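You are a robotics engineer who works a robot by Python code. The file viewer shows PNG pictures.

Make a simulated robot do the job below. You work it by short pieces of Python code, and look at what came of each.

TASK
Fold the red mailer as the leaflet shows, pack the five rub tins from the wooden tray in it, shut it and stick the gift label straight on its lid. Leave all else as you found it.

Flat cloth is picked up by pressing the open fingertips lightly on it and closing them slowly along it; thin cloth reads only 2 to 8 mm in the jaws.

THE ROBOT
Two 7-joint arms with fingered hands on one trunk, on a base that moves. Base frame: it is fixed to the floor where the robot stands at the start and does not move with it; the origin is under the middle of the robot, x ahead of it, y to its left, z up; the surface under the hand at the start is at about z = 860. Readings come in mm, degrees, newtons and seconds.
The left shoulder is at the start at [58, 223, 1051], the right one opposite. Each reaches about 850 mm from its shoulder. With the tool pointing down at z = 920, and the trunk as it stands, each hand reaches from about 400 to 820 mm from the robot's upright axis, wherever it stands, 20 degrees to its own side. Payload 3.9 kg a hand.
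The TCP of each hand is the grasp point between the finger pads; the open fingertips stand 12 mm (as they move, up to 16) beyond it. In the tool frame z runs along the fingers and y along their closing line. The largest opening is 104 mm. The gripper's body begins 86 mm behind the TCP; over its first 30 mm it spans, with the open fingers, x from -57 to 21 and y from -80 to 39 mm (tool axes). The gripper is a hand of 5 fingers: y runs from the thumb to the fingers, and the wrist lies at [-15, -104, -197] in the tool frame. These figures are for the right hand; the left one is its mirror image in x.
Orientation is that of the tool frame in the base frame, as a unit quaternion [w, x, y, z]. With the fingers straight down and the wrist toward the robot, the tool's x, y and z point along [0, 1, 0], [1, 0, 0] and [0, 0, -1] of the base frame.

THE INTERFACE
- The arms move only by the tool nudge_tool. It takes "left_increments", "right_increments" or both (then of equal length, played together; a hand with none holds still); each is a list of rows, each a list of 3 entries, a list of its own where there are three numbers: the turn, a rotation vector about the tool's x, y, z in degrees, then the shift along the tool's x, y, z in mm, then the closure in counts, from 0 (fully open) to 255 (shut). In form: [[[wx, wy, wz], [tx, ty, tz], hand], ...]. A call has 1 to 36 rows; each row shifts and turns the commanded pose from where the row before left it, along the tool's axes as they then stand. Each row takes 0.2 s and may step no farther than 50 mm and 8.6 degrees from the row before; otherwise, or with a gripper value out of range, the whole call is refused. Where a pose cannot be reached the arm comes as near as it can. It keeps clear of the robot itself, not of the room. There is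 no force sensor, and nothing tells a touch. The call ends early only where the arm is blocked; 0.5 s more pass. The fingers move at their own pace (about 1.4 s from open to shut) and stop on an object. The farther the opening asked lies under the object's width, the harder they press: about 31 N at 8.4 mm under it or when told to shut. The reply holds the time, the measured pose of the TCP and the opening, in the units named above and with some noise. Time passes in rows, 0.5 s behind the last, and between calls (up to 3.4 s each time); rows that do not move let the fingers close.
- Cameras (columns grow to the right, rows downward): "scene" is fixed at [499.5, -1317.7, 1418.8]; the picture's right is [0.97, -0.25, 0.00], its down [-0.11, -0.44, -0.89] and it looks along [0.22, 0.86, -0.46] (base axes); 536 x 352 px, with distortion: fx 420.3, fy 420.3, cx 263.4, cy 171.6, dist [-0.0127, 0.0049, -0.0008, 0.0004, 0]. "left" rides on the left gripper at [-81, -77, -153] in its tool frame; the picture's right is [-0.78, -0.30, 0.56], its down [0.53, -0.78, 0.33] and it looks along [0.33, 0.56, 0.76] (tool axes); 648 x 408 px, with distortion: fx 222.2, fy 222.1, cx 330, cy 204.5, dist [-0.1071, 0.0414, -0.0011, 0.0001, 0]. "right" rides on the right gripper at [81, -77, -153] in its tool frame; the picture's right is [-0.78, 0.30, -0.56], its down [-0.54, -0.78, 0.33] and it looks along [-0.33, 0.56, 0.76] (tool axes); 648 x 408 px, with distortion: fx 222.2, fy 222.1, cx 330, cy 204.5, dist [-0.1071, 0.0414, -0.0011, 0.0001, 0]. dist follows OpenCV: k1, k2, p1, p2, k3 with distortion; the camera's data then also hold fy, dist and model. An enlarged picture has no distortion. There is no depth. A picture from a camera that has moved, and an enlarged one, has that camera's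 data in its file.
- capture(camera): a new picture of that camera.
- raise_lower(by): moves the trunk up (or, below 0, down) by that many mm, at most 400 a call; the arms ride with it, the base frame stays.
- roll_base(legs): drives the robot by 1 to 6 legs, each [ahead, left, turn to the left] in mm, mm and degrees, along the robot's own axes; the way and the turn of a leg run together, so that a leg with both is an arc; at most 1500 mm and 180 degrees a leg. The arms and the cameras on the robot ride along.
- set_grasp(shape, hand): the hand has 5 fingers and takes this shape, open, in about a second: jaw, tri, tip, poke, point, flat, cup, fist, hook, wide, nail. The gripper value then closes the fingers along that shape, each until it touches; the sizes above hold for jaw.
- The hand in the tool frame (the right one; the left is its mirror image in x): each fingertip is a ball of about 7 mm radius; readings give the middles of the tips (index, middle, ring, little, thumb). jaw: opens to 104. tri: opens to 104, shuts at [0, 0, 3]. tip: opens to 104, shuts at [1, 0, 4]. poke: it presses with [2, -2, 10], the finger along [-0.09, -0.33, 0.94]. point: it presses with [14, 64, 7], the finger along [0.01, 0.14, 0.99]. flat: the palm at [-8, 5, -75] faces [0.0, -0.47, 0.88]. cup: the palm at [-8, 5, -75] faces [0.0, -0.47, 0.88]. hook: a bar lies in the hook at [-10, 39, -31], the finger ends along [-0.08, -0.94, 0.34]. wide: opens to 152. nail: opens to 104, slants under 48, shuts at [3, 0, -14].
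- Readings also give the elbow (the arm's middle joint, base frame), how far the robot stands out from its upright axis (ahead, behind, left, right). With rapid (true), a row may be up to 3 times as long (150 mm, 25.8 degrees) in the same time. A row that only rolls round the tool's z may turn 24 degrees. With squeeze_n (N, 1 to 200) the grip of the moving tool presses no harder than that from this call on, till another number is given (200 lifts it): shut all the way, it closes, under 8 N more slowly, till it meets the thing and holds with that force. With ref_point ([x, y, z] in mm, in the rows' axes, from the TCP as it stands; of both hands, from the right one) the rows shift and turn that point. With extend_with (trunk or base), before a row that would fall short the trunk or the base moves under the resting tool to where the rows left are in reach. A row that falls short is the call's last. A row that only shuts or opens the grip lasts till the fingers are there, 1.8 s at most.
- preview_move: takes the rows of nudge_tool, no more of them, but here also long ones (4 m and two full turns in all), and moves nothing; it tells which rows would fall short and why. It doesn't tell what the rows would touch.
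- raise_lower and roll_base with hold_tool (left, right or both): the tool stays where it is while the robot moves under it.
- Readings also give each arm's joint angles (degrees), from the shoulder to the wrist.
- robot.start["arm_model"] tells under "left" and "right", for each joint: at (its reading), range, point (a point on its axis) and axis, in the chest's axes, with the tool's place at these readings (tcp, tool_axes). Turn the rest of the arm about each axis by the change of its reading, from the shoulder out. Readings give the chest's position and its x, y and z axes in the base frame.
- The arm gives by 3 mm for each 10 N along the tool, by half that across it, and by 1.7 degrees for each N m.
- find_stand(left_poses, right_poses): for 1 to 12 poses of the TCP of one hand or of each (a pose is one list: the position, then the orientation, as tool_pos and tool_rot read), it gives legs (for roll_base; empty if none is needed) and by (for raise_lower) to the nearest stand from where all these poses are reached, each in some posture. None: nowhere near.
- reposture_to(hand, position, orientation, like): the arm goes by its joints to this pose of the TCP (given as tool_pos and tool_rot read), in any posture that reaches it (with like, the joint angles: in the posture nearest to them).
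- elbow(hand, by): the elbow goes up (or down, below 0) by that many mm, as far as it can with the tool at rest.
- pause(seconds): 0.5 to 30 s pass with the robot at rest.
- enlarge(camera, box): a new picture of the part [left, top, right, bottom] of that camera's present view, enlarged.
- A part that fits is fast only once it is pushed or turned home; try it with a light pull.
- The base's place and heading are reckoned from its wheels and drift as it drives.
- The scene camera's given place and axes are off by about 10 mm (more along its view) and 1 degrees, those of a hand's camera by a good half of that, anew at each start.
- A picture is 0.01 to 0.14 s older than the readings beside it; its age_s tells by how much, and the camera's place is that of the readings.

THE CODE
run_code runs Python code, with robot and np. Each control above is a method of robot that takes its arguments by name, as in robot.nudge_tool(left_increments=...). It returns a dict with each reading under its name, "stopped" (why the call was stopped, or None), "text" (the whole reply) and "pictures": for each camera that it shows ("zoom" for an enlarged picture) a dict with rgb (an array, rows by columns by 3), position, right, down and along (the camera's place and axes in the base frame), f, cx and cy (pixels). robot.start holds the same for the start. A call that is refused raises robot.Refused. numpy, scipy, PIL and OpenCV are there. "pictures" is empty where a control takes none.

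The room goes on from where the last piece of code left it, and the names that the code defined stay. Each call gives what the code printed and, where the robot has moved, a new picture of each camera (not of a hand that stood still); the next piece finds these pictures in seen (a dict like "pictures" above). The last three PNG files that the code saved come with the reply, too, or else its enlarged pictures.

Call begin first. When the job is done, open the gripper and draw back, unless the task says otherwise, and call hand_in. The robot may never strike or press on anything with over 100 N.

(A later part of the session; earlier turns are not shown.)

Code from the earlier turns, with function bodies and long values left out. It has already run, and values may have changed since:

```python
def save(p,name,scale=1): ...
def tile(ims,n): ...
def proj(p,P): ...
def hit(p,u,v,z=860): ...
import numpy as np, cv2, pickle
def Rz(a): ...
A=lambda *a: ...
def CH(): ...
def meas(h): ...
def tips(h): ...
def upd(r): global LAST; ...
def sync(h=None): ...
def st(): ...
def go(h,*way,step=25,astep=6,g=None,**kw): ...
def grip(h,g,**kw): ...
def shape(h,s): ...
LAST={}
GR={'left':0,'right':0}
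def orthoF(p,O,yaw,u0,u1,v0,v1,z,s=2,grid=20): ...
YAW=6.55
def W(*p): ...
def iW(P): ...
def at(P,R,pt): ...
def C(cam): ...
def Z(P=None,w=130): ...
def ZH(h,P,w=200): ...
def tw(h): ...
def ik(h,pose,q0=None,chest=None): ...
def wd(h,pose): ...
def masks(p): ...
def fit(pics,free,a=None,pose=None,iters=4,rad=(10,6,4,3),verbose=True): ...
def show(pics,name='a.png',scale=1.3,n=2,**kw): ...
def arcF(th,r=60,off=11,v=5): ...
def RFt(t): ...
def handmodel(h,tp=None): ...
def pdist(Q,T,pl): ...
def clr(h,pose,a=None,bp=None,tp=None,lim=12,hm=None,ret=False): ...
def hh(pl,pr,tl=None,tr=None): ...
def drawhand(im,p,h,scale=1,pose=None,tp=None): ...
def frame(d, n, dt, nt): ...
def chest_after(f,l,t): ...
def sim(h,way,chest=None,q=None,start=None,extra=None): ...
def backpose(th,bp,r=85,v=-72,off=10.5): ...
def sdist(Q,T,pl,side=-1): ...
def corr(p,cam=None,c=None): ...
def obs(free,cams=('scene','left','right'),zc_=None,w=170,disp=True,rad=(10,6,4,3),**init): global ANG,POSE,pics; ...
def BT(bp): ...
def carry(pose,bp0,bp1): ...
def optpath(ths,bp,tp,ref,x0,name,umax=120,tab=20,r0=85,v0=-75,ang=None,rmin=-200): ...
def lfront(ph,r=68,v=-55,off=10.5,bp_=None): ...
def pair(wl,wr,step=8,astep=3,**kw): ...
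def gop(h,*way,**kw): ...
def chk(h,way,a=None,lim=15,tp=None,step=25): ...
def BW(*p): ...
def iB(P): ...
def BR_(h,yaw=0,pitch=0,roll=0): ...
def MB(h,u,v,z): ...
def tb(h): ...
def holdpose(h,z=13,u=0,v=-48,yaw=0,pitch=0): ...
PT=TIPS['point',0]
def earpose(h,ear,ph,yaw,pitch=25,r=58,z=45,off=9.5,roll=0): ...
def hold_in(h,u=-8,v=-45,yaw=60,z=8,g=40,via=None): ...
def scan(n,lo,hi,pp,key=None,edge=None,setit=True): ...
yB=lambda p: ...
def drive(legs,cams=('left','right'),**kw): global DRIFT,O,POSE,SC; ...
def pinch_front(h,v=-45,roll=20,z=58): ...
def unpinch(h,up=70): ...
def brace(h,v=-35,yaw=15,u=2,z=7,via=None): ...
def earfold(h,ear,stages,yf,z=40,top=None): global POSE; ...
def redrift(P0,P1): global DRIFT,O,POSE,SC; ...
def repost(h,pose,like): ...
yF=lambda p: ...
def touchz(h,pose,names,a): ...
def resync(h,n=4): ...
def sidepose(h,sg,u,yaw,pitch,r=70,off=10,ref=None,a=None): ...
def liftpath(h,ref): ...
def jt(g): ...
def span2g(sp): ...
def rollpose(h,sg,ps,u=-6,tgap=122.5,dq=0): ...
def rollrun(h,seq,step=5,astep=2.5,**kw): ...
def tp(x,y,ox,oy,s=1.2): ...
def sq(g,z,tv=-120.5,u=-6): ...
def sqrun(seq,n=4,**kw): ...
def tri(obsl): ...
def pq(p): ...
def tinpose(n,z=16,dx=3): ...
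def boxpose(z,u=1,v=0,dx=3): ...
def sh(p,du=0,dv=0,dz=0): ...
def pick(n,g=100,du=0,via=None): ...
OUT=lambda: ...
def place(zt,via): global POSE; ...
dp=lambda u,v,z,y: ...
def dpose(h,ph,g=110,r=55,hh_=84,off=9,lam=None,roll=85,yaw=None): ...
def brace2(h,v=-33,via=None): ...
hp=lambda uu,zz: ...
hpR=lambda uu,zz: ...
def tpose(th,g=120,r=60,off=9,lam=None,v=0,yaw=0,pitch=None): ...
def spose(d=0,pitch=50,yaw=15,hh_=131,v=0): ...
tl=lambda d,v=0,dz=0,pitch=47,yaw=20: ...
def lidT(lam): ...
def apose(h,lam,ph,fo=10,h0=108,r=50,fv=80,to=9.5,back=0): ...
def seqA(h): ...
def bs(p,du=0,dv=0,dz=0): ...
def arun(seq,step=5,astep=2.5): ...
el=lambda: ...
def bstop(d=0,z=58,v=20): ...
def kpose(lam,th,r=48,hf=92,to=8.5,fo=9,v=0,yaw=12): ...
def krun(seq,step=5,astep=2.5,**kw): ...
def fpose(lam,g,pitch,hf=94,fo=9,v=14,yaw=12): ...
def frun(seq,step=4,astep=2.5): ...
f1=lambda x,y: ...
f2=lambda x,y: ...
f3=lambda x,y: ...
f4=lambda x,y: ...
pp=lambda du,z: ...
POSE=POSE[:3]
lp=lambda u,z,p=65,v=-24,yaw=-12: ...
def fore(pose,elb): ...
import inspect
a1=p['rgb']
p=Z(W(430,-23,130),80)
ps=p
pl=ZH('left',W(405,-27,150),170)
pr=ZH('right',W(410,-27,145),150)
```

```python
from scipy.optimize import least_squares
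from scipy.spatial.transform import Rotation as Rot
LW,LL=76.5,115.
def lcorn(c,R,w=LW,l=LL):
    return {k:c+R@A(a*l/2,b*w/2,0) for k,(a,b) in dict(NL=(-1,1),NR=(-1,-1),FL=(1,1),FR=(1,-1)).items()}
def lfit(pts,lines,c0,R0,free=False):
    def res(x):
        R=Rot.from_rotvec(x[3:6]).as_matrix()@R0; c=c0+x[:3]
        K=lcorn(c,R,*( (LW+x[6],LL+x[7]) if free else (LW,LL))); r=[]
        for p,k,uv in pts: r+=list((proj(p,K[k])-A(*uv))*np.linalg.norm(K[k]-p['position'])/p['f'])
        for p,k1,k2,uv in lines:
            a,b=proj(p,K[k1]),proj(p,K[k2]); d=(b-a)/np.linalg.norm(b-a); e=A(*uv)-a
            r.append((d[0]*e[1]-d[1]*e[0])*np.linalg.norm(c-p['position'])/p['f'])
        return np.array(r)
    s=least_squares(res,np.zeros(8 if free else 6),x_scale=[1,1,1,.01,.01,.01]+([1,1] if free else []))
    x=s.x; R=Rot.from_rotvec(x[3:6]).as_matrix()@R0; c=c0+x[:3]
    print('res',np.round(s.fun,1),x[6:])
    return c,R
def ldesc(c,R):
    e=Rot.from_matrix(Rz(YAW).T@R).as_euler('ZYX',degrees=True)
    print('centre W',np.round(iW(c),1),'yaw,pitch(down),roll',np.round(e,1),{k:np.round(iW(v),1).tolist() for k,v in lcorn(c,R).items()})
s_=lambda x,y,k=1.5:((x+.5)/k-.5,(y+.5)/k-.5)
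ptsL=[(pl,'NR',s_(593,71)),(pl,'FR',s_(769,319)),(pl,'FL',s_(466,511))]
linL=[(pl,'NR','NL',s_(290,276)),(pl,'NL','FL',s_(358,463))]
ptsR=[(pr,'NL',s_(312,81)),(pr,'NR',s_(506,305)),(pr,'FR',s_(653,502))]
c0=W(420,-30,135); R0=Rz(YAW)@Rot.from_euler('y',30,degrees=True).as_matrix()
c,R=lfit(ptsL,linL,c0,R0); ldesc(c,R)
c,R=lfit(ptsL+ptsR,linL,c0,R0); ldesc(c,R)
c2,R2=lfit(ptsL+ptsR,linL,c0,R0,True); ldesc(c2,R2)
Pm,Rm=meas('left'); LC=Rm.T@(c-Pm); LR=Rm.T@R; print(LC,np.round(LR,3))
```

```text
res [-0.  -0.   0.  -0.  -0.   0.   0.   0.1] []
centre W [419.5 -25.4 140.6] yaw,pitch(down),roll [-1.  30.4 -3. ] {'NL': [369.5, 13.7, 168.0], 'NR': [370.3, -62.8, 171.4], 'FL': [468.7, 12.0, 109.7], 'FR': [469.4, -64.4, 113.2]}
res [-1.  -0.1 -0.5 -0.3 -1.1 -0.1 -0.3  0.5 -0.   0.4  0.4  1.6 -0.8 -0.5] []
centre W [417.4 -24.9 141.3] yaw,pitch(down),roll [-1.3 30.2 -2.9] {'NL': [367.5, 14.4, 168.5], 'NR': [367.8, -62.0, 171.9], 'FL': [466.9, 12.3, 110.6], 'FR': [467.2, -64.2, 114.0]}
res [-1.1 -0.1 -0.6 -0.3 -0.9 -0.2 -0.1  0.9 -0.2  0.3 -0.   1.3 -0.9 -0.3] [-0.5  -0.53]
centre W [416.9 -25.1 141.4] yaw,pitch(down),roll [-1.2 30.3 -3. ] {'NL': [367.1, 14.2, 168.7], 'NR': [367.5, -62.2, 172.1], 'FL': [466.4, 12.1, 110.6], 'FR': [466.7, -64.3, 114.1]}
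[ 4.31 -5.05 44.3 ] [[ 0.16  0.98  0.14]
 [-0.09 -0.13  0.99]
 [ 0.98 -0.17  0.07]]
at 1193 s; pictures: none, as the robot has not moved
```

```python
print(PT); print([k for k in LAST.keys()])
def Rlab(tilt,yaw=None,roll=0):
    y=POSE[2] if yaw is None else yaw
    return Rz(YAW+y)@Rot.from_euler('y',tilt,degrees=True).as_matrix()@Rot.from_euler('x',roll,degrees=True).as_matrix()
def hl(far,Rl):
    R=Rl@LR.T; c=far-Rl@A(LL/2,0,0); return (c-R@LC,R)
far=BW(57.5,-20,84)
P0=hl(far,Rlab(30.3)); print(iW(P0[0]))
for du,dv in [(250,0),(280,0),(280,60),(310,60)]:
    d=Rz(YAW)@A(du,dv,0); print(du,dv)
    sim('left',[(P0[0]+d+A(0,0,40),P0[1]),(P0[0]+d,P0[1]),(P0[0]+d+A(-10,0,-35),P0[1])])
    pp=at(BW(50,-20,90)+d,BR_('right',55,25,0),A(2,-2,10))
    sim('right',[(pp[0]+A(0,0,60),pp[1]),pp])
```

```text
[[ 13.1  58.5   1.6]
 [-10.2  -7.3 -56.8]
 [-24.7  -9.1 -62.3]
 [-37.1  -9.6 -66.4]
 [ 18.5  31.1 -27.2]]
['stopped', 'text', 'time_s', 'left_tool_pos', 'left_tool_rot', 'left_gripper_width', 'left_shape', 'left_fingertips', 'left_joint angles', 'left_elbow', 'right_tool_pos', 'right_tool_rot', 'right_gripper_width', 'right_shape', 'right_fingertips', 'right_joint angles', 'right_elbow', 'trunk travel left (down, up)', 'robot x, y, heading', 'stands out', 'chest position', 'chest axes', 'arm_model', "right joints allow a turn about the tool's z of", 'taken', "left joints allow a turn about the tool's z of", 'left hand out of reach, approached as far as the arm can']
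[ -17.53 -130.5   136.62]
250 0
[ 42  22 -65 109 -47 -57  78] e 0.0 wd 399 elb [-89 211 107] 
[ 39  22 -66 104 -54 -54  84] e 0.0 wd 418 elb [-102  210   95] 
[ 36  22 -68 102 -61 -54  90] e 0.0 wd 429 elb [-117  211   85] 
[ 73  27 -66  74  88 -40 -20] e 0.0 wd 528 elb [ -17 -474  251] 
[ 68  26 -67  71  89 -35 -26] e 0.0 wd 536 elb [ -25 -468  221] 
280 0
[ 45  21 -64 103 -46 -53  80] e 0.0 wd 424 elb [-78 205 115] 
[ 41  20 -65  99 -54 -51  86] e 0.0 wd 441 elb [-90 203 102] 
[ 38  20 -67  96 -60 -51  92] e 0.0 wd 451 elb [-104  203   91] 
[ 74  22 -63  63  92 -42 -29] e 0.0 wd 557 elb [  -6 -447  252] 
[ 68  21 -63  60  93 -38 -36] e 0.0 wd 565 elb [ -13 -440  222] 
280 60
[ 43  30 -62 108 -45 -50  83] e 0.0 wd 403 elb [-97 257 126] 
[ 40  30 -63 104 -53 -48  90] e 0.0 wd 421 elb [-109  253  112] 
[ 36  29 -64 101 -60 -47  96] e 0.0 wd 431 elb [-123  252  100] 
[ 76  15 -66  60  87 -39 -23] e 0.0 wd 566 elb [   7 -408  257] 
[ 70  14 -66  57  88 -35 -30] e 0.0 wd 573 elb [  -1 -400  226] 
310 60
[ 46  28 -61 102 -45 -46  85] e 0.0 wd 429 elb [-84 247 132] 
[ 42  27 -62  97 -53 -44  92] e 0.0 wd 446 elb [-96 242 117] 
[ 39  27 -63  95 -61 -44  98] e 0.0 wd 455 elb [-109  241  105] 
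[ 77   9 -62  46  92 -42 -35] e 0.0 wd 595 elb [  15 -373  264] 
[ 72   7 -61  42  94 -39 -43] e 0.0 wd 602 elb [   8 -363  234]
at 1193 s; pictures: none, as the robot has not moved
```

```python
gop('left',lp(375,200,65,-40),step=8)
r=upd(robot.roll_base(legs=[[-265,0,0]])); print(r['stopped'],LAST['robot x, y, heading']); sync()
st(); el(); tw('left'); tw('right')
```

```text
None [-122.5, -85.7, 5.8]
left pos [ 559.1   63.9 1056.3] err [0. 0. 0.] aerr 0.0 w 0.4 jaw q [52, 26, -57, 86, -44, -36, 91]
right pos [ 418.6 -244.8 1058.3] err [0. 0. 0.] aerr 0.0 w 82.6 jaw q [81, 60, -69, 111, 69, -60, 28]
elbows [-320.  238.  154.] [-393. -610.  310.]
left tips W [[114.1, -45.1, 201.2], [116.2, -28.2, 201.3], [116.3, -12.0, 199.7], [108.7, 6.5, 205.7], [108.5, -38.7, 192.3]] err [0. 0. 0.] aerr 0.0
right tips W [[-24.2, -303.4, 204.3], [-16.6, -317.3, 204.6], [-10.7, -334.3, 208.5], [-5.8, -348.1, 223.6], [-108.4, -349.4, 189.6]] err [0. 0. 0.] aerr 0.0
at 1197 s; pictures: scene, right, left
```

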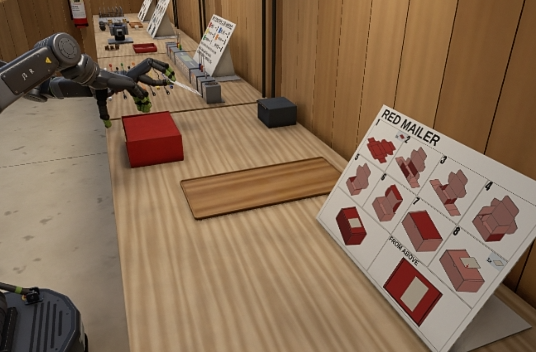

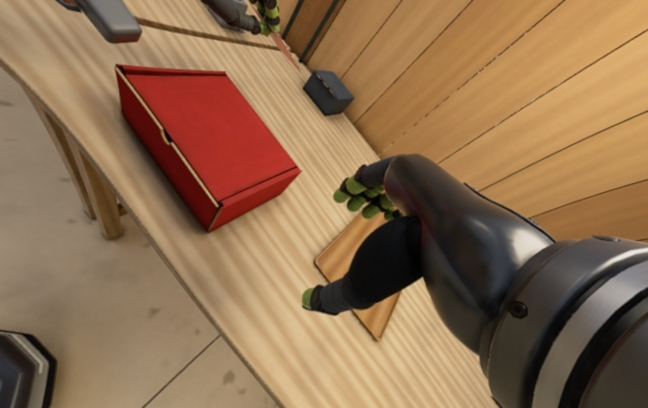

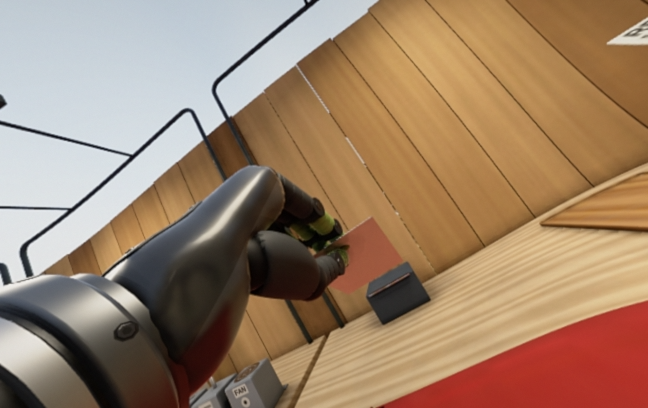

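```python
obs(list('uvy'),('right',),disp=False); POSE=POSE[:3]; print(POSE)
far=BW(57.5,-20,84)
P0=hl(far,Rlab(30.3))
gop('left',sh(P0,0,0,60),step=12,astep=2)
shape('right','poke'); print(np.round((tips('right')-meas('right')[0])@meas('right')[1],1), GR)
st(); el()
obs(list('uvy'),('left','right'),disp=True); POSE=POSE[:3]; print(POSE)
```

```text
fit {'u': '12.0(0.2)', 'v': '-114.7(0.2)', 'y': '-1.7(0.1)'} n 213 med 0.93
(np.float64(12.017631861941727), np.float64(-114.6677570118583), np.float64(-1.7209738929060279))
[[  0.7   7.4   4.7]
 [ -8.9  -3.1 -42.2]
 [-24.4  -6.8 -49.5]
 [-36.4  -8.3 -54.9]
 [ 10.7   1.7 -38.5]] {'left': 255, 'right': 0}
left pos [ 441.5  -42.8 1056.5] err [-1.05  0.46  1.88] aerr 0.3 w 0.0 jaw q [46, 22, -64, 108, -42, -56, 76]
right pos [ 418.1 -244.9 1058.7] err [-0.5 -0.1  0.4] aerr 0.0 w 0.0 poke q [81, 60, -69, 111, 69, -60, 28]
elbows [-339.  216.  119.] [-393. -610.  310.]
fit {'u': '12.4(0.2)', 'v': '-113.8(0.2)', 'y': '-1.7(0.1)'} n 271 med 0.84
(np.float64(12.435440215122506), np.float64(-113.8486010847377), np.float64(-1.7063831145965926))
at 1202 s; pictures: scene, right, left, a.png
```

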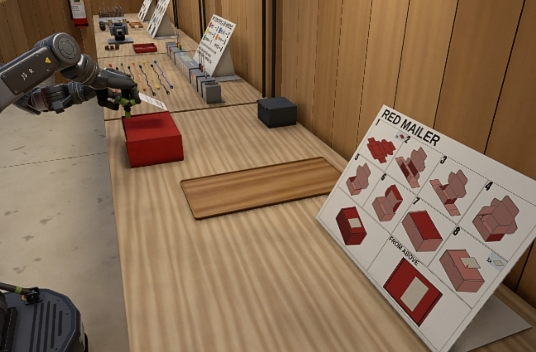

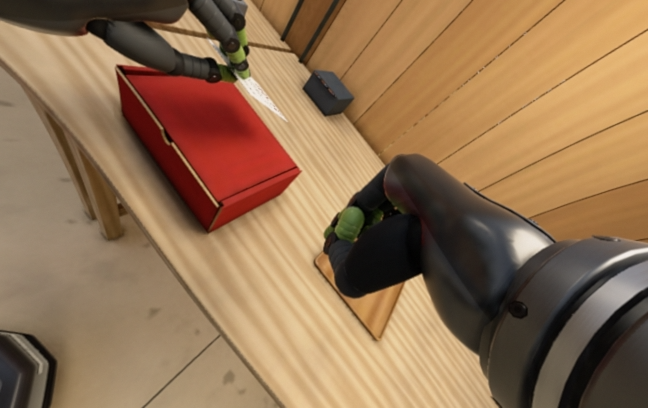

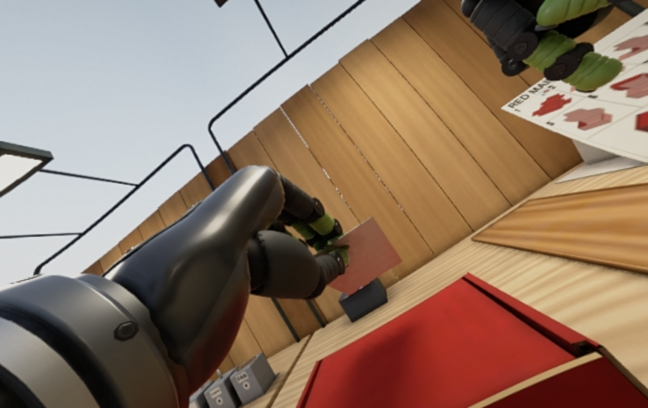

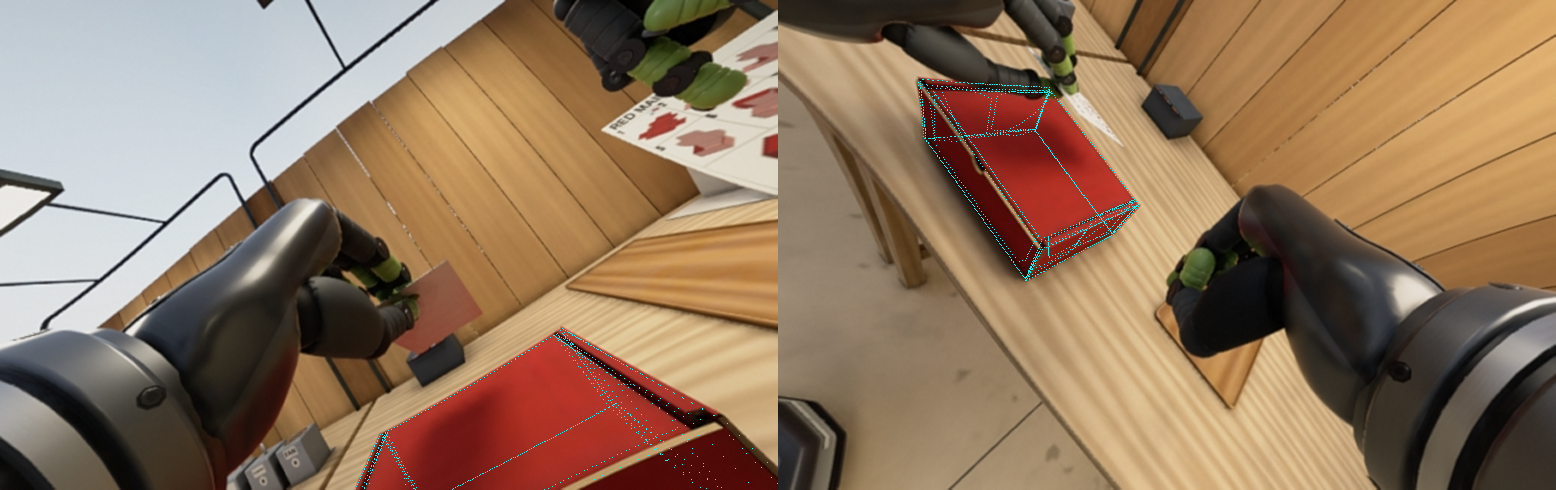

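```python
grip('right',255); PK=np.round((tips('right')-meas('right')[0])@meas('right')[1],1); print(PK)
rp=lambda u,v,z,yaw=60,p=25,roll=0: at(BW(u,v,z),BR_('right',yaw,p,roll),PK[0])
far=BW(57.5,-20,84); P0=hl(far,Rlab(30.3))
for q in [rp(60,-110,170),rp(60,-90,130),rp(48,-20,98)]:
    print(hh(P0,q,(tips('left')-meas('left')[0])@meas('left')[1],PK))
sim('right',[rp(20,-170,200,45,20),rp(60,-110,170),rp(60,-90,130),rp(48,-20,98)])
```

```text
[[  2.8  -1.4   2.1]
 [ -8.3  -3.7 -46.9]
 [-24.7  -6.4 -54.6]
 [-37.3  -8.8 -60.8]
 [  6.   -3.  -41.4]]
(104, 'index2', 'index2')
(88, 'middle2', 'index1')
(37, 'middle2', 'palm')
[ 77  46 -64  84  89 -48 -12] e 0.0 wd 494 elb [-335 -560  284] 
[ 73  30 -57  61 104 -52 -45] e 0.0 wd 562 elb [-290 -487  253] 
[ 69  28 -58  60 103 -49 -47] e 0.0 wd 565 elb [-289 -475  234] 
[ 67  22 -62  62  97 -41 -41] e 0.0 wd 560 elb [-282 -444  219]
at 1203 s; pictures: scene
```

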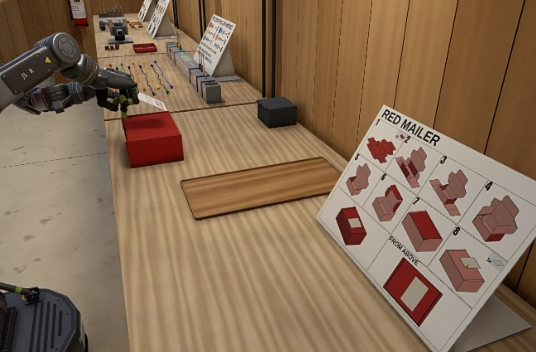

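```python
gop('left',sh(P0,0,0,15),step=8,astep=2)
gop('right',rp(20,-170,200,45,20),rp(60,-105,140,60,28),step=20)
st(); el()
obs(list('uvy'),('left','right'),disp=False); POSE=POSE[:3]; print(POSE)
def curlab():
    Pm,Rm=meas('left'); return Pm+Rm@LC,Rm@LR
def ovl(p,c,R,k=1.5,col=(0,255,255),tgt=True):
    im=cv2.resize(p['rgb'],None,fx=k,fy=k,interpolation=cv2.INTER_CUBIC)
    K=lcorn(c,R)
    for n in K:
        q=(proj(p,K[n])+.5)*k-.5; cv2.circle(im,tuple(int(round(x)) for x in q),4,col,1)
    if tgt:
        K=lcorn(BW(0,-20,84),Rlab(0))
        for n in K:
            q=(proj(p,K[n])+.5)*k-.5; cv2.drawMarker(im,tuple(int(round(x)) for x in q),(255,255,0),cv2.MARKER_CROSS,9,1)
    return im
c,R=curlab(); ldesc(c,R)
pl=ZH('left',c+A(0,0,-10),200); pr=ZH('right',BW(0,-10,100),300)
save(ovl(pl,c,R),'c.png',1); save(ovl(pr,c,R),'b.png',1)
```

```text
left pos [ 442.7  -42.2 1010.8] err [-0.18  0.21  1.18] aerr 0.3 w 0.0 jaw q [42, 21, -66, 104, -51, -54, 83]
right pos [ 542.7 -121.3 1001. ] err [-0.02  1.82  0.49] aerr 0.3 w 0.0 poke q [68, 30, -56, 62, 107, -48, -50]
elbows [-356.  214.  104.] [-300. -487.  235.]
fit {'u': '15.5(0.1)', 'v': '-113.8(0.2)', 'y': '-2.6(0.1)'} n 310 med 0.76
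(np.float64(15.460930341645097), np.float64(-113.82623378526681), np.float64(-2.5960315480681713))
centre W [  19.5 -134.   129.2] yaw,pitch(down),roll [-1.9 30.4 -0.3] {'NL': [-28.9, -94.1, 158.0], 'NR': [-31.2, -170.6, 158.4], 'FL': [70.2, -97.4, 99.9], 'FR': [67.9, -173.9, 100.3]}
at 1208 s; pictures: scene, right, left, c.png, b.png
```

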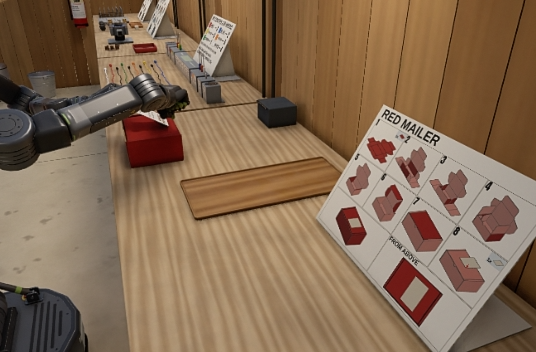

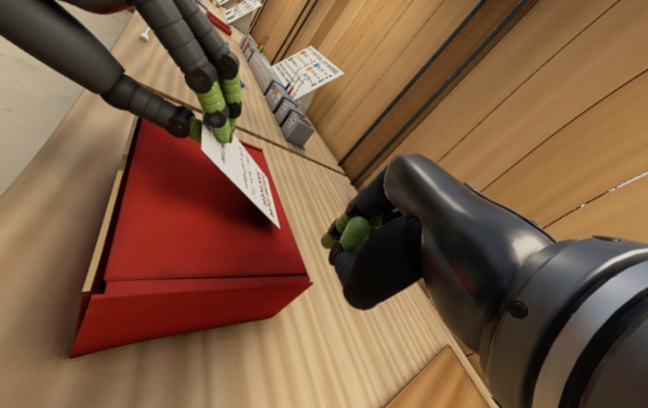

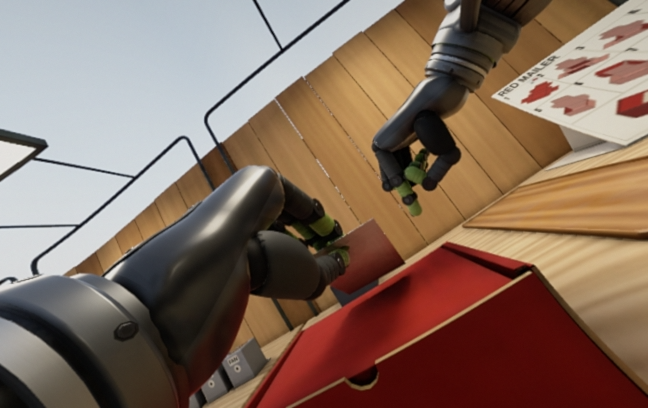

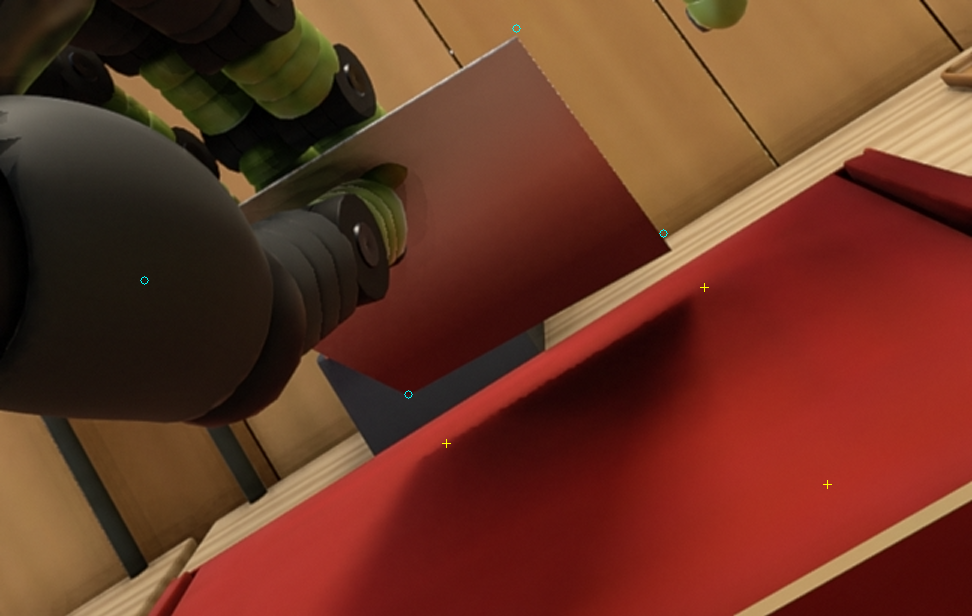

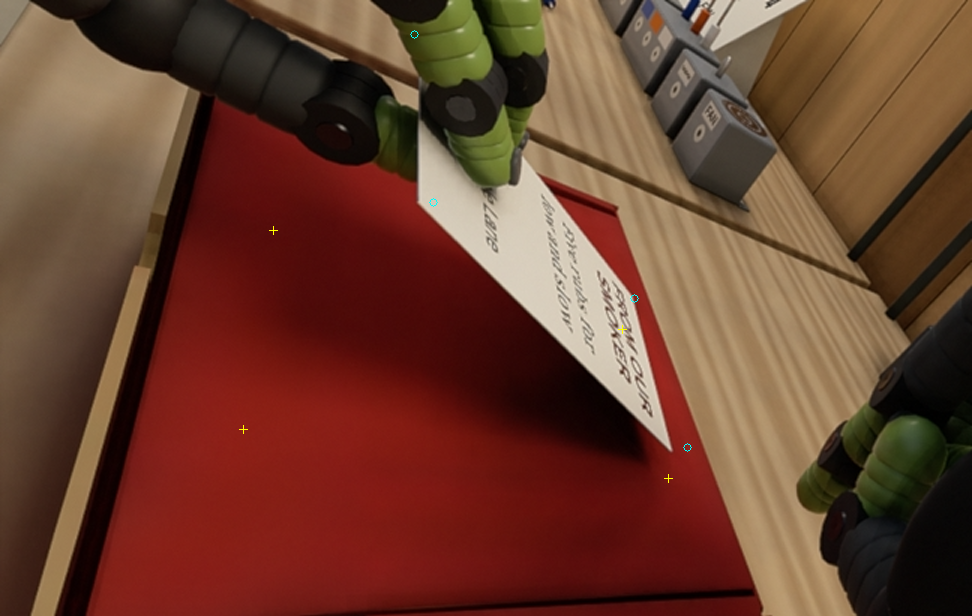

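```python
ptsL=[(pl,'NR',s_(517,37)),(pl,'FR',s_(671,250)),(pl,'FL',s_(411,391))]
linL=[(pl,'NR','NL',s_(243,204)),(pl,'NL','FL',s_(320,352))]
ptsR=[(pr,'NR',s_(418,201)),(pr,'FR',s_(672,451)),(pr,'FL',s_(620,283))]
linR=[(pr,'NR','NL',s_(419,80)),(pr,'NL','FL',s_(525,157))]
cL,RL=lfit(ptsL,linL,c,R); ldesc(cL,RL)
cR,RR=lfit(ptsR,linR,c,R); ldesc(cR,RR)
P_=POSE
for cam in ('left','right','scene'):
    POSE=P_; obs(list('uvy'),(cam,),disp=False); print(cam,np.round(POSE[:3],1))
    POSE=P_; obs(list('uvyzpr'),(cam,),disp=False); print(cam,np.round(POSE,1))
POSE=P_
pl2=C('left'); pr2=C('right')
save(pl2['rgb'][180:,200:],'c.png',3); save(pr2['rgb'][80:380,40:340],'b.png',3.2)
```

```text
res [-0.1  0.2  0.2 -0.3 -0.4  0.5  0.   0.5] []
centre W [  22.1 -133.5  128.2] yaw,pitch(down),roll [-2.2 32.1  3. ] {'NL': [-24.0, -93.5, 160.5], 'NR': [-29.1, -169.8, 157.1], 'FL': [73.3, -97.3, 99.3], 'FR': [68.2, -173.5, 95.9]}
res [ 1.4 -0.1 -0.7 -0.1  0.5  0.4  1.4  0.7] []
centre W [  11.9 -141.2  136. ] yaw,pitch(down),roll [ 2.8 33.9  5.3] {'NL': [-35.7, -105.4, 171.0], 'NR': [-35.9, -181.6, 165.2], 'FL': [59.7, -100.7, 106.9], 'FR': [59.5, -177.0, 101.0]}
fit {'u': '18.3(0.5)', 'v': '-114.9(0.2)', 'y': '-1.3(0.2)'} n 121 med 0.40
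left [  18.3 -114.9   -1.3]
fit {'u': '17.9(0.7)', 'v': '-114.8(0.2)', 'y': '-1.4(0.3)', 'z': '-0.1(0.3)', 'p': '-0.1(0.2)', 'r': '0.2(0.1)'} n 123 med 0.29
left [  17.9 -114.8   -1.4   -0.1   -0.1    0.2]
fit {'u': '15.1(0.1)', 'v': '-113.4(0.2)', 'y': '-2.8(0.1)'} n 199 med 0.72
right [  15.1 -113.4   -2.8]
fit {'u': '17.6(0.3)', 'v': '-113.5(0.3)', 'y': '-2.7(0.1)', 'z': '-3.0(0.3)', 'p': '-2.3(0.2)', 'r': '-0.8(0.2)'} n 169 med 0.62
right [  17.6 -113.5   -2.7   -3.    -2.3   -0.8]
fit {'u': '17.3(0.2)', 'v': '-110.9(0.9)', 'y': '-2.1(0.1)'} n 108 med 1.02
scene [  17.3 -110.9   -2.1]
fit {'u': '24.8(0.6)', 'v': '-46.9(4.6)', 'y': '0.2(0.2)', 'z': '-25.6(1.7)', 'p': '-0.1(0.3)', 'r': '1.2(0.2)'} n 142 med 0.79
scene [ 24.8 -46.9   0.2 -25.6  -0.1   1.2]
at 1208 s; pictures: c.png, b.png
```

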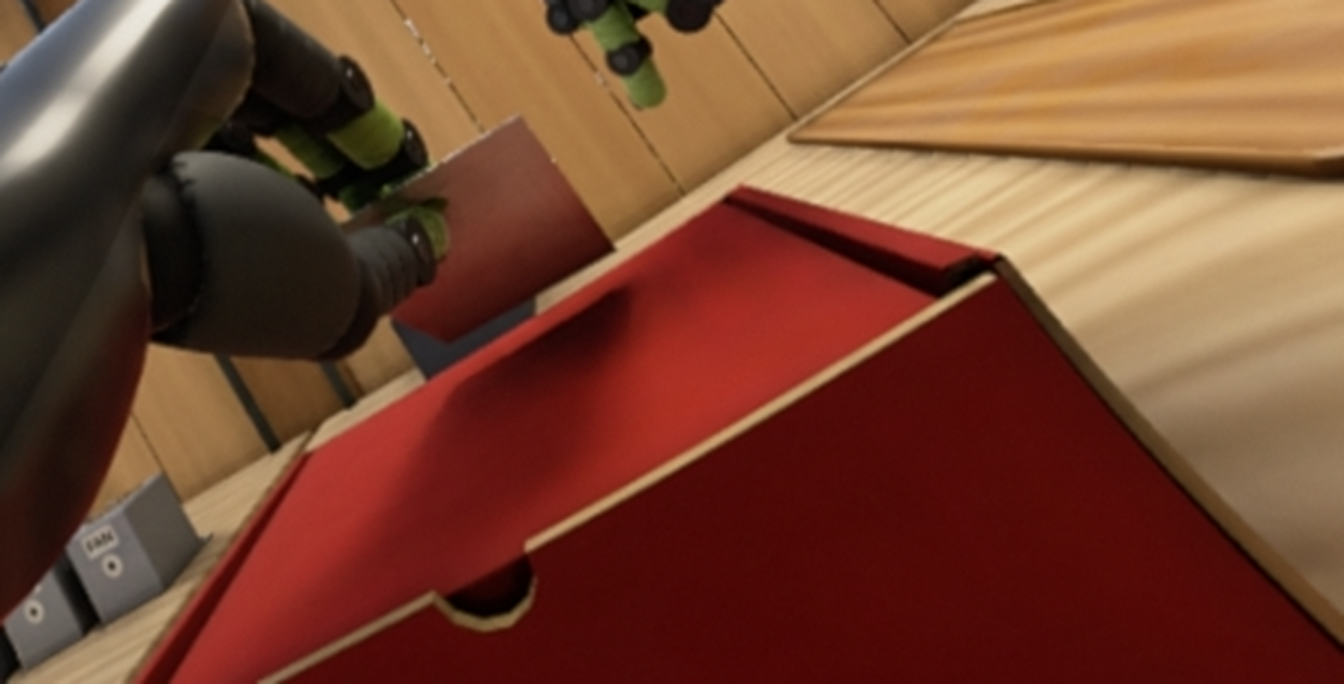

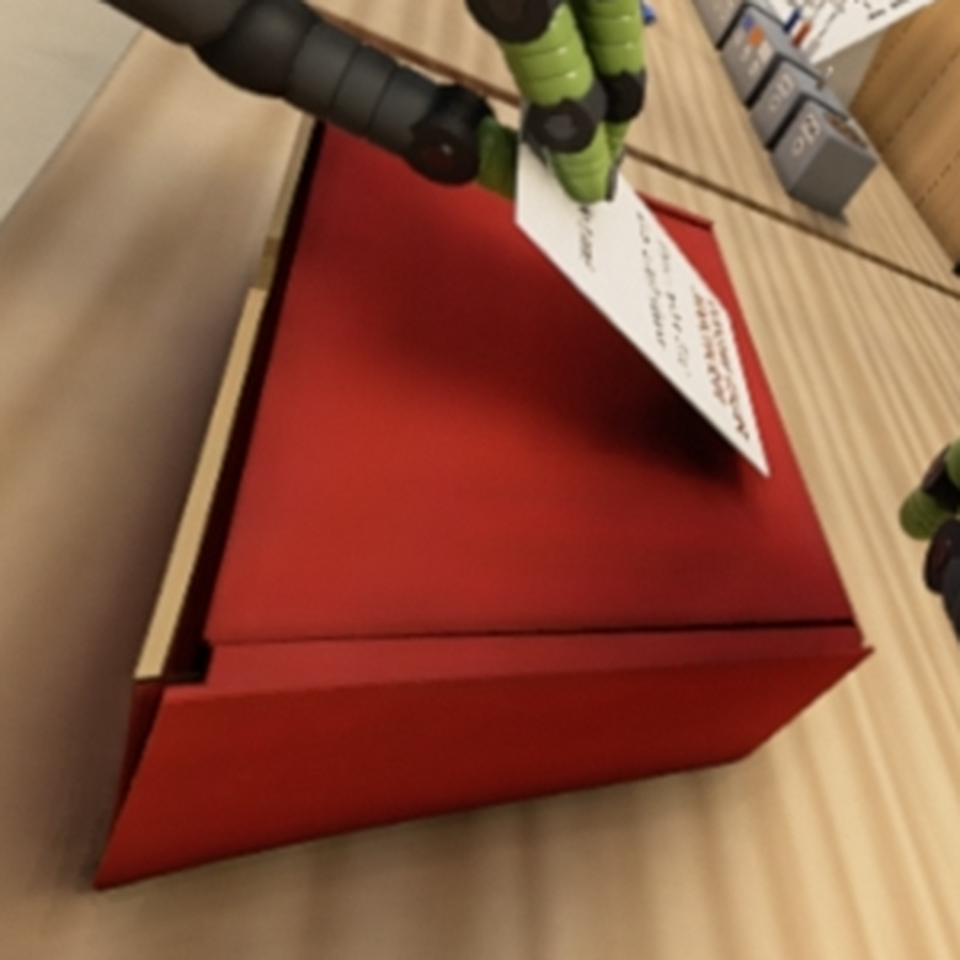

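```python
Pm,Rm=meas('left'); LC=Rm.T@(cL-Pm); LR=Rm.T@RL
POSE=(17.5,-114.5,-1.6)
far=BW(57.5,-20,84); P0=hl(far,Rlab(31))
go('left',sh(P0,0,0,6),step=3,astep=1)
st()
c,R=curlab(); ldesc(c,R)
pl=ZH('left',c+A(0,0,-10),200); pr=ZH('right',BW(10,-10,100),260)
save(ovl(pl,c,R),'c.png',1); save(ovl(pr,c,R),'b.png',1)
```

```text
left pos [ 445.3  -43.1 1001.9] err [-0.04  0.46  0.58] aerr 0.1 w 0.0 jaw q [40, 19, -65, 101, -56, -55, 87]
right pos [ 542.9 -121.7 1001.3] err [0.18 1.42 0.79] aerr 0.3 w 0.0 poke q [68, 30, -56, 62, 107, -48, -50]
centre W [  25.1 -134.2  120.2] yaw,pitch(down),roll [-1.5 31.1 -0. ] {'NL': [-23.1, -94.7, 149.8], 'NR': [-25.1, -171.1, 149.8], 'FL': [75.4, -97.3, 90.5], 'FR': [73.4, -173.8, 90.5]}
at 1209 s; pictures: scene, left, c.png, b.png
```

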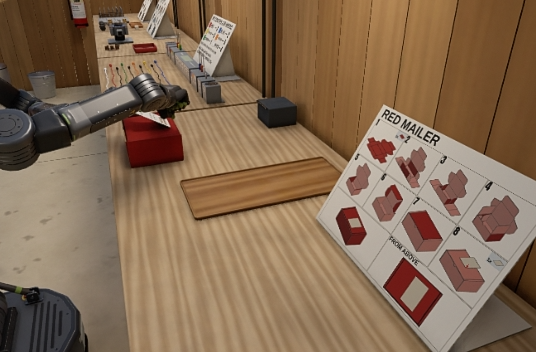

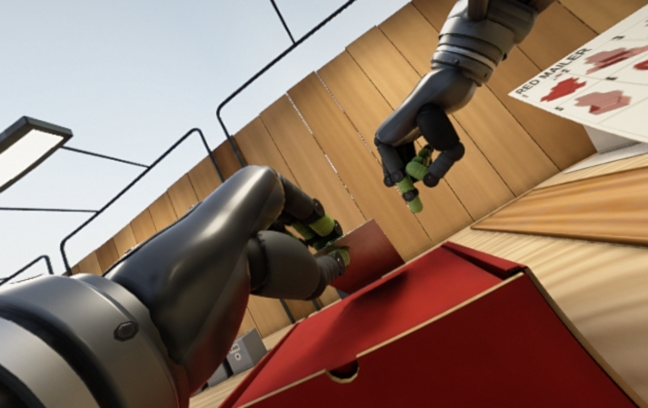

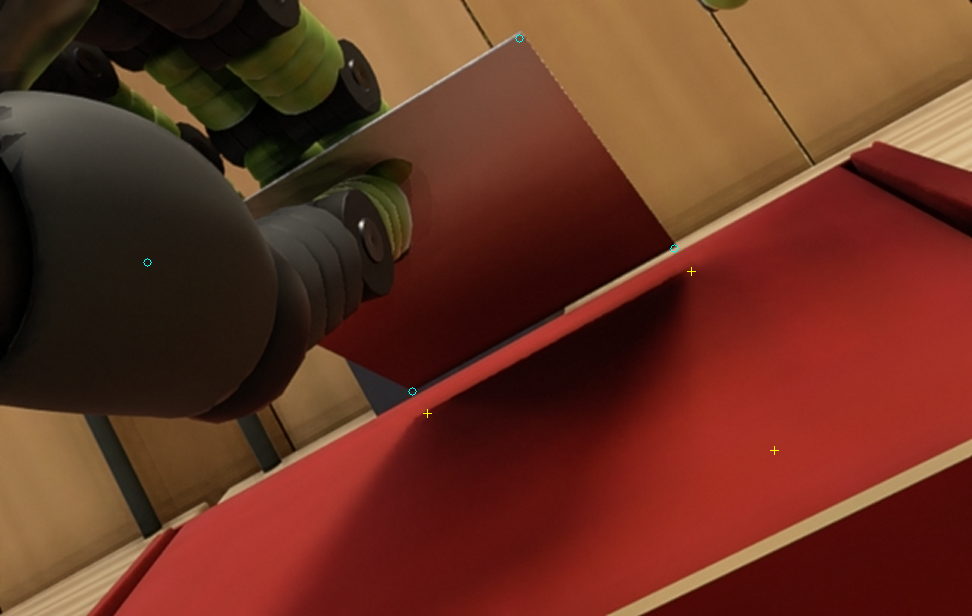

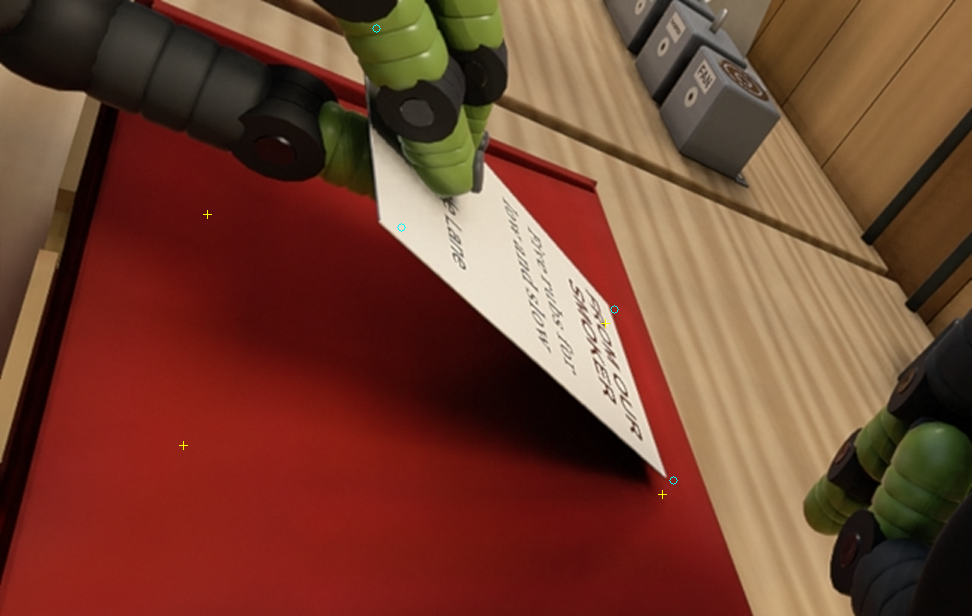

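```python
def arc(t,rad=104):
    t0=np.radians(31); t=np.radians(t)
    return bs(P0,-rad*(np.cos(t)-np.cos(t0)),0,rad*(np.sin(t)-np.sin(t0)))
go('left',P0,arc(28),arc(24),arc(20),step=2.5,astep=1)
st(); tb('left')
def look(zl=100):
    global pl,pr
    c,R=curlab()
    pl=ZH('left',BW(15,-25,zl),210); pr=ZH('right',BW(0,-10,zl-5),270)
    save(ovl(pl,c+A(0,0,500),R),'c.png',1); save(ovl(pr,c+A(0,0,500),R),'b.png',1)
look()
```

```text
left pos [436.  -44.6 977.5] err [-0.79 -0.3   0.18] aerr 0.1 w 0.0 jaw q [38, 19, -67, 100, -61, -55, 91]
right pos [ 542.9 -121.7 1001.3] err [0.18 1.42 0.79] aerr 0.2 w 0.0 poke q [69, 31, -58, 62, 109, -47, -51]
left tips B [[-38.0, -26.0, 122.0], [-35.0, -10.0, 122.0], [-37.0, 9.0, 123.0], [-45.0, 25.0, 127.0], [-43.0, -20.0, 113.0]] err [-0.8 -0.2  0.2] aerr 0.1
at 1212 s; pictures: scene, left, c.png, b.png
```

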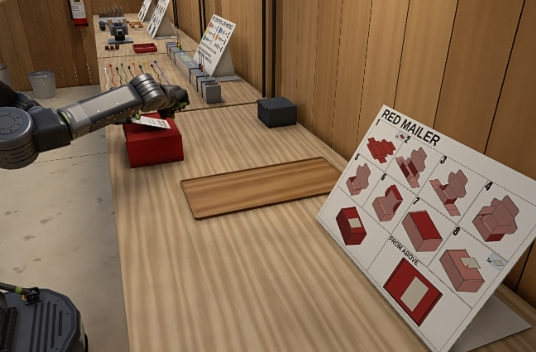

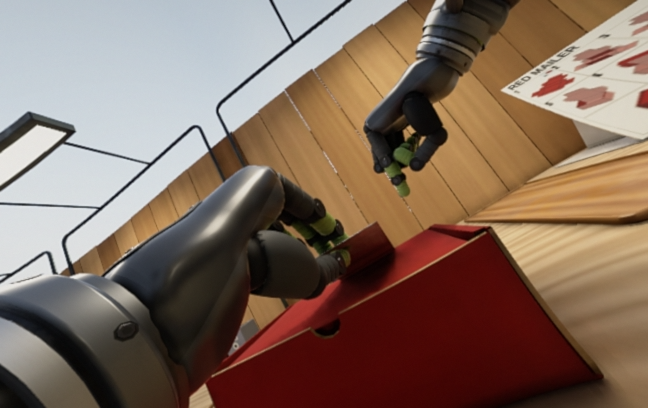

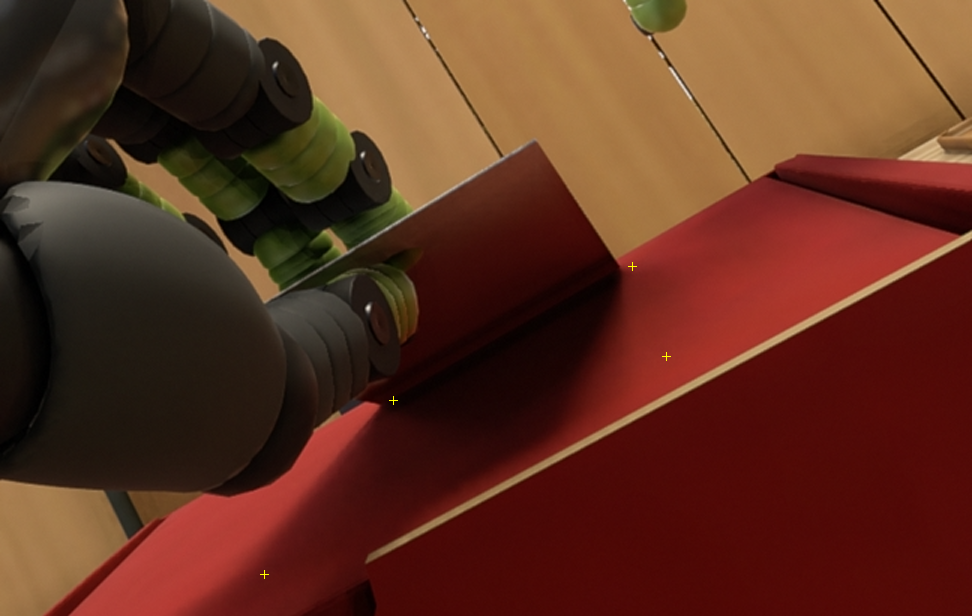

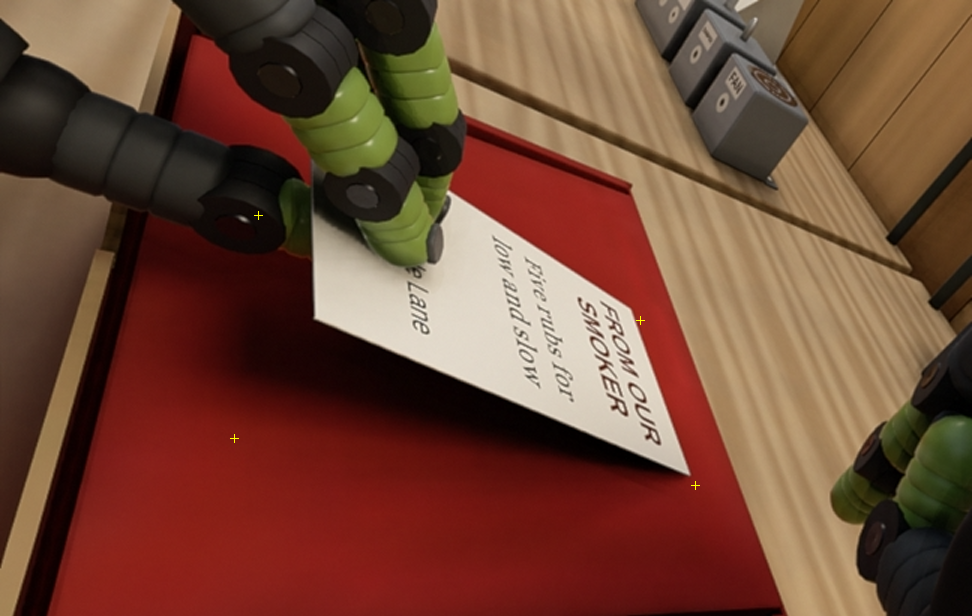

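```python
def ortho(p,z=84,s=3.5):
    O_=BW(0,0,0); return orthoF(p,O_,YAW+POSE[2],-100,100,-135,135,O_[2]+z,s=s)
pz=ZH('right',BW(0,-30,84),420)
save(ortho(pz),'a.png',1)
for k,uv in dict(FR=(690,475),FL=(629,305)).items(): print(k,np.round(iB(hit(pr,*s_(*uv),BW(0,0,84)[2])),1))
```

```text
FR [ 56.9 -54.4  84. ]
FL [54.5 25.5 84. ]
at 1212 s; pictures: a.png
```

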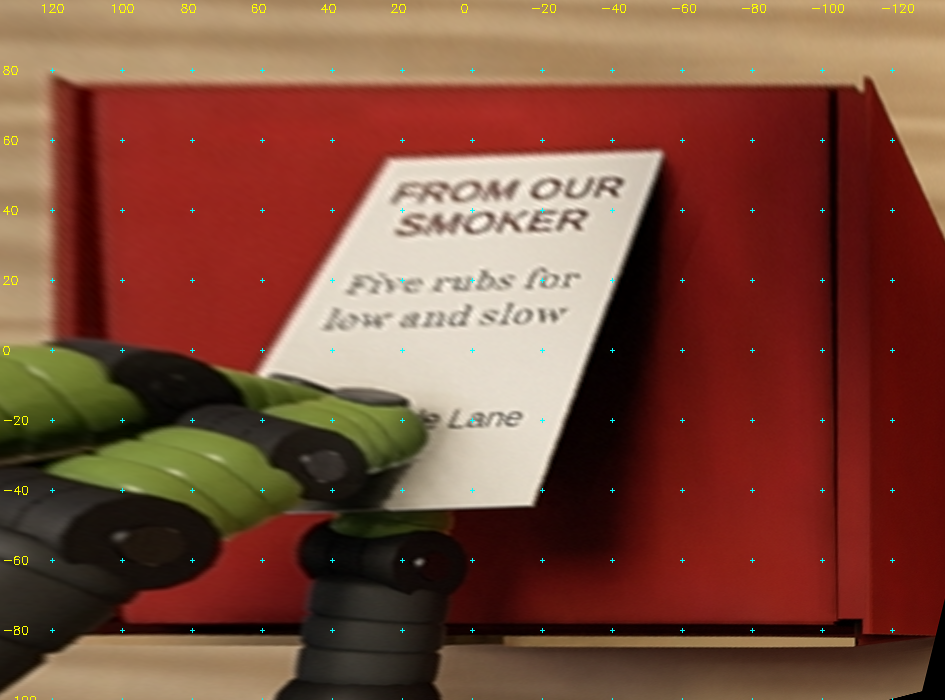

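```python
def adj(p,dyaw,dv,du=0):
    Rr=Rz(dyaw); return bs((far+Rr@(p[0]-far),Rr@p[1]),du,dv,0)
go('left',adj(arc(22),-1.8,-2.2),step=1.5,astep=0.6)
go('left',adj(arc(18),-1.8,-2.2),adj(arc(15),-1.8,-2.2),step=2,astep=0.6)
tb('left')
pz=ZH('right',BW(0,-30,84),420); save(ortho(pz),'a.png',1); look(95)
```

```text
left tips B [[-41.0, -25.0, 113.0], [-36.0, -9.0, 115.0], [-37.0, 9.0, 116.0], [-45.0, 27.0, 119.0], [-44.0, -17.0, 104.0]] err [0.3 0.  1.4] aerr 0.1
at 1215 s; pictures: scene, left, a.png, c.png, b.png
```

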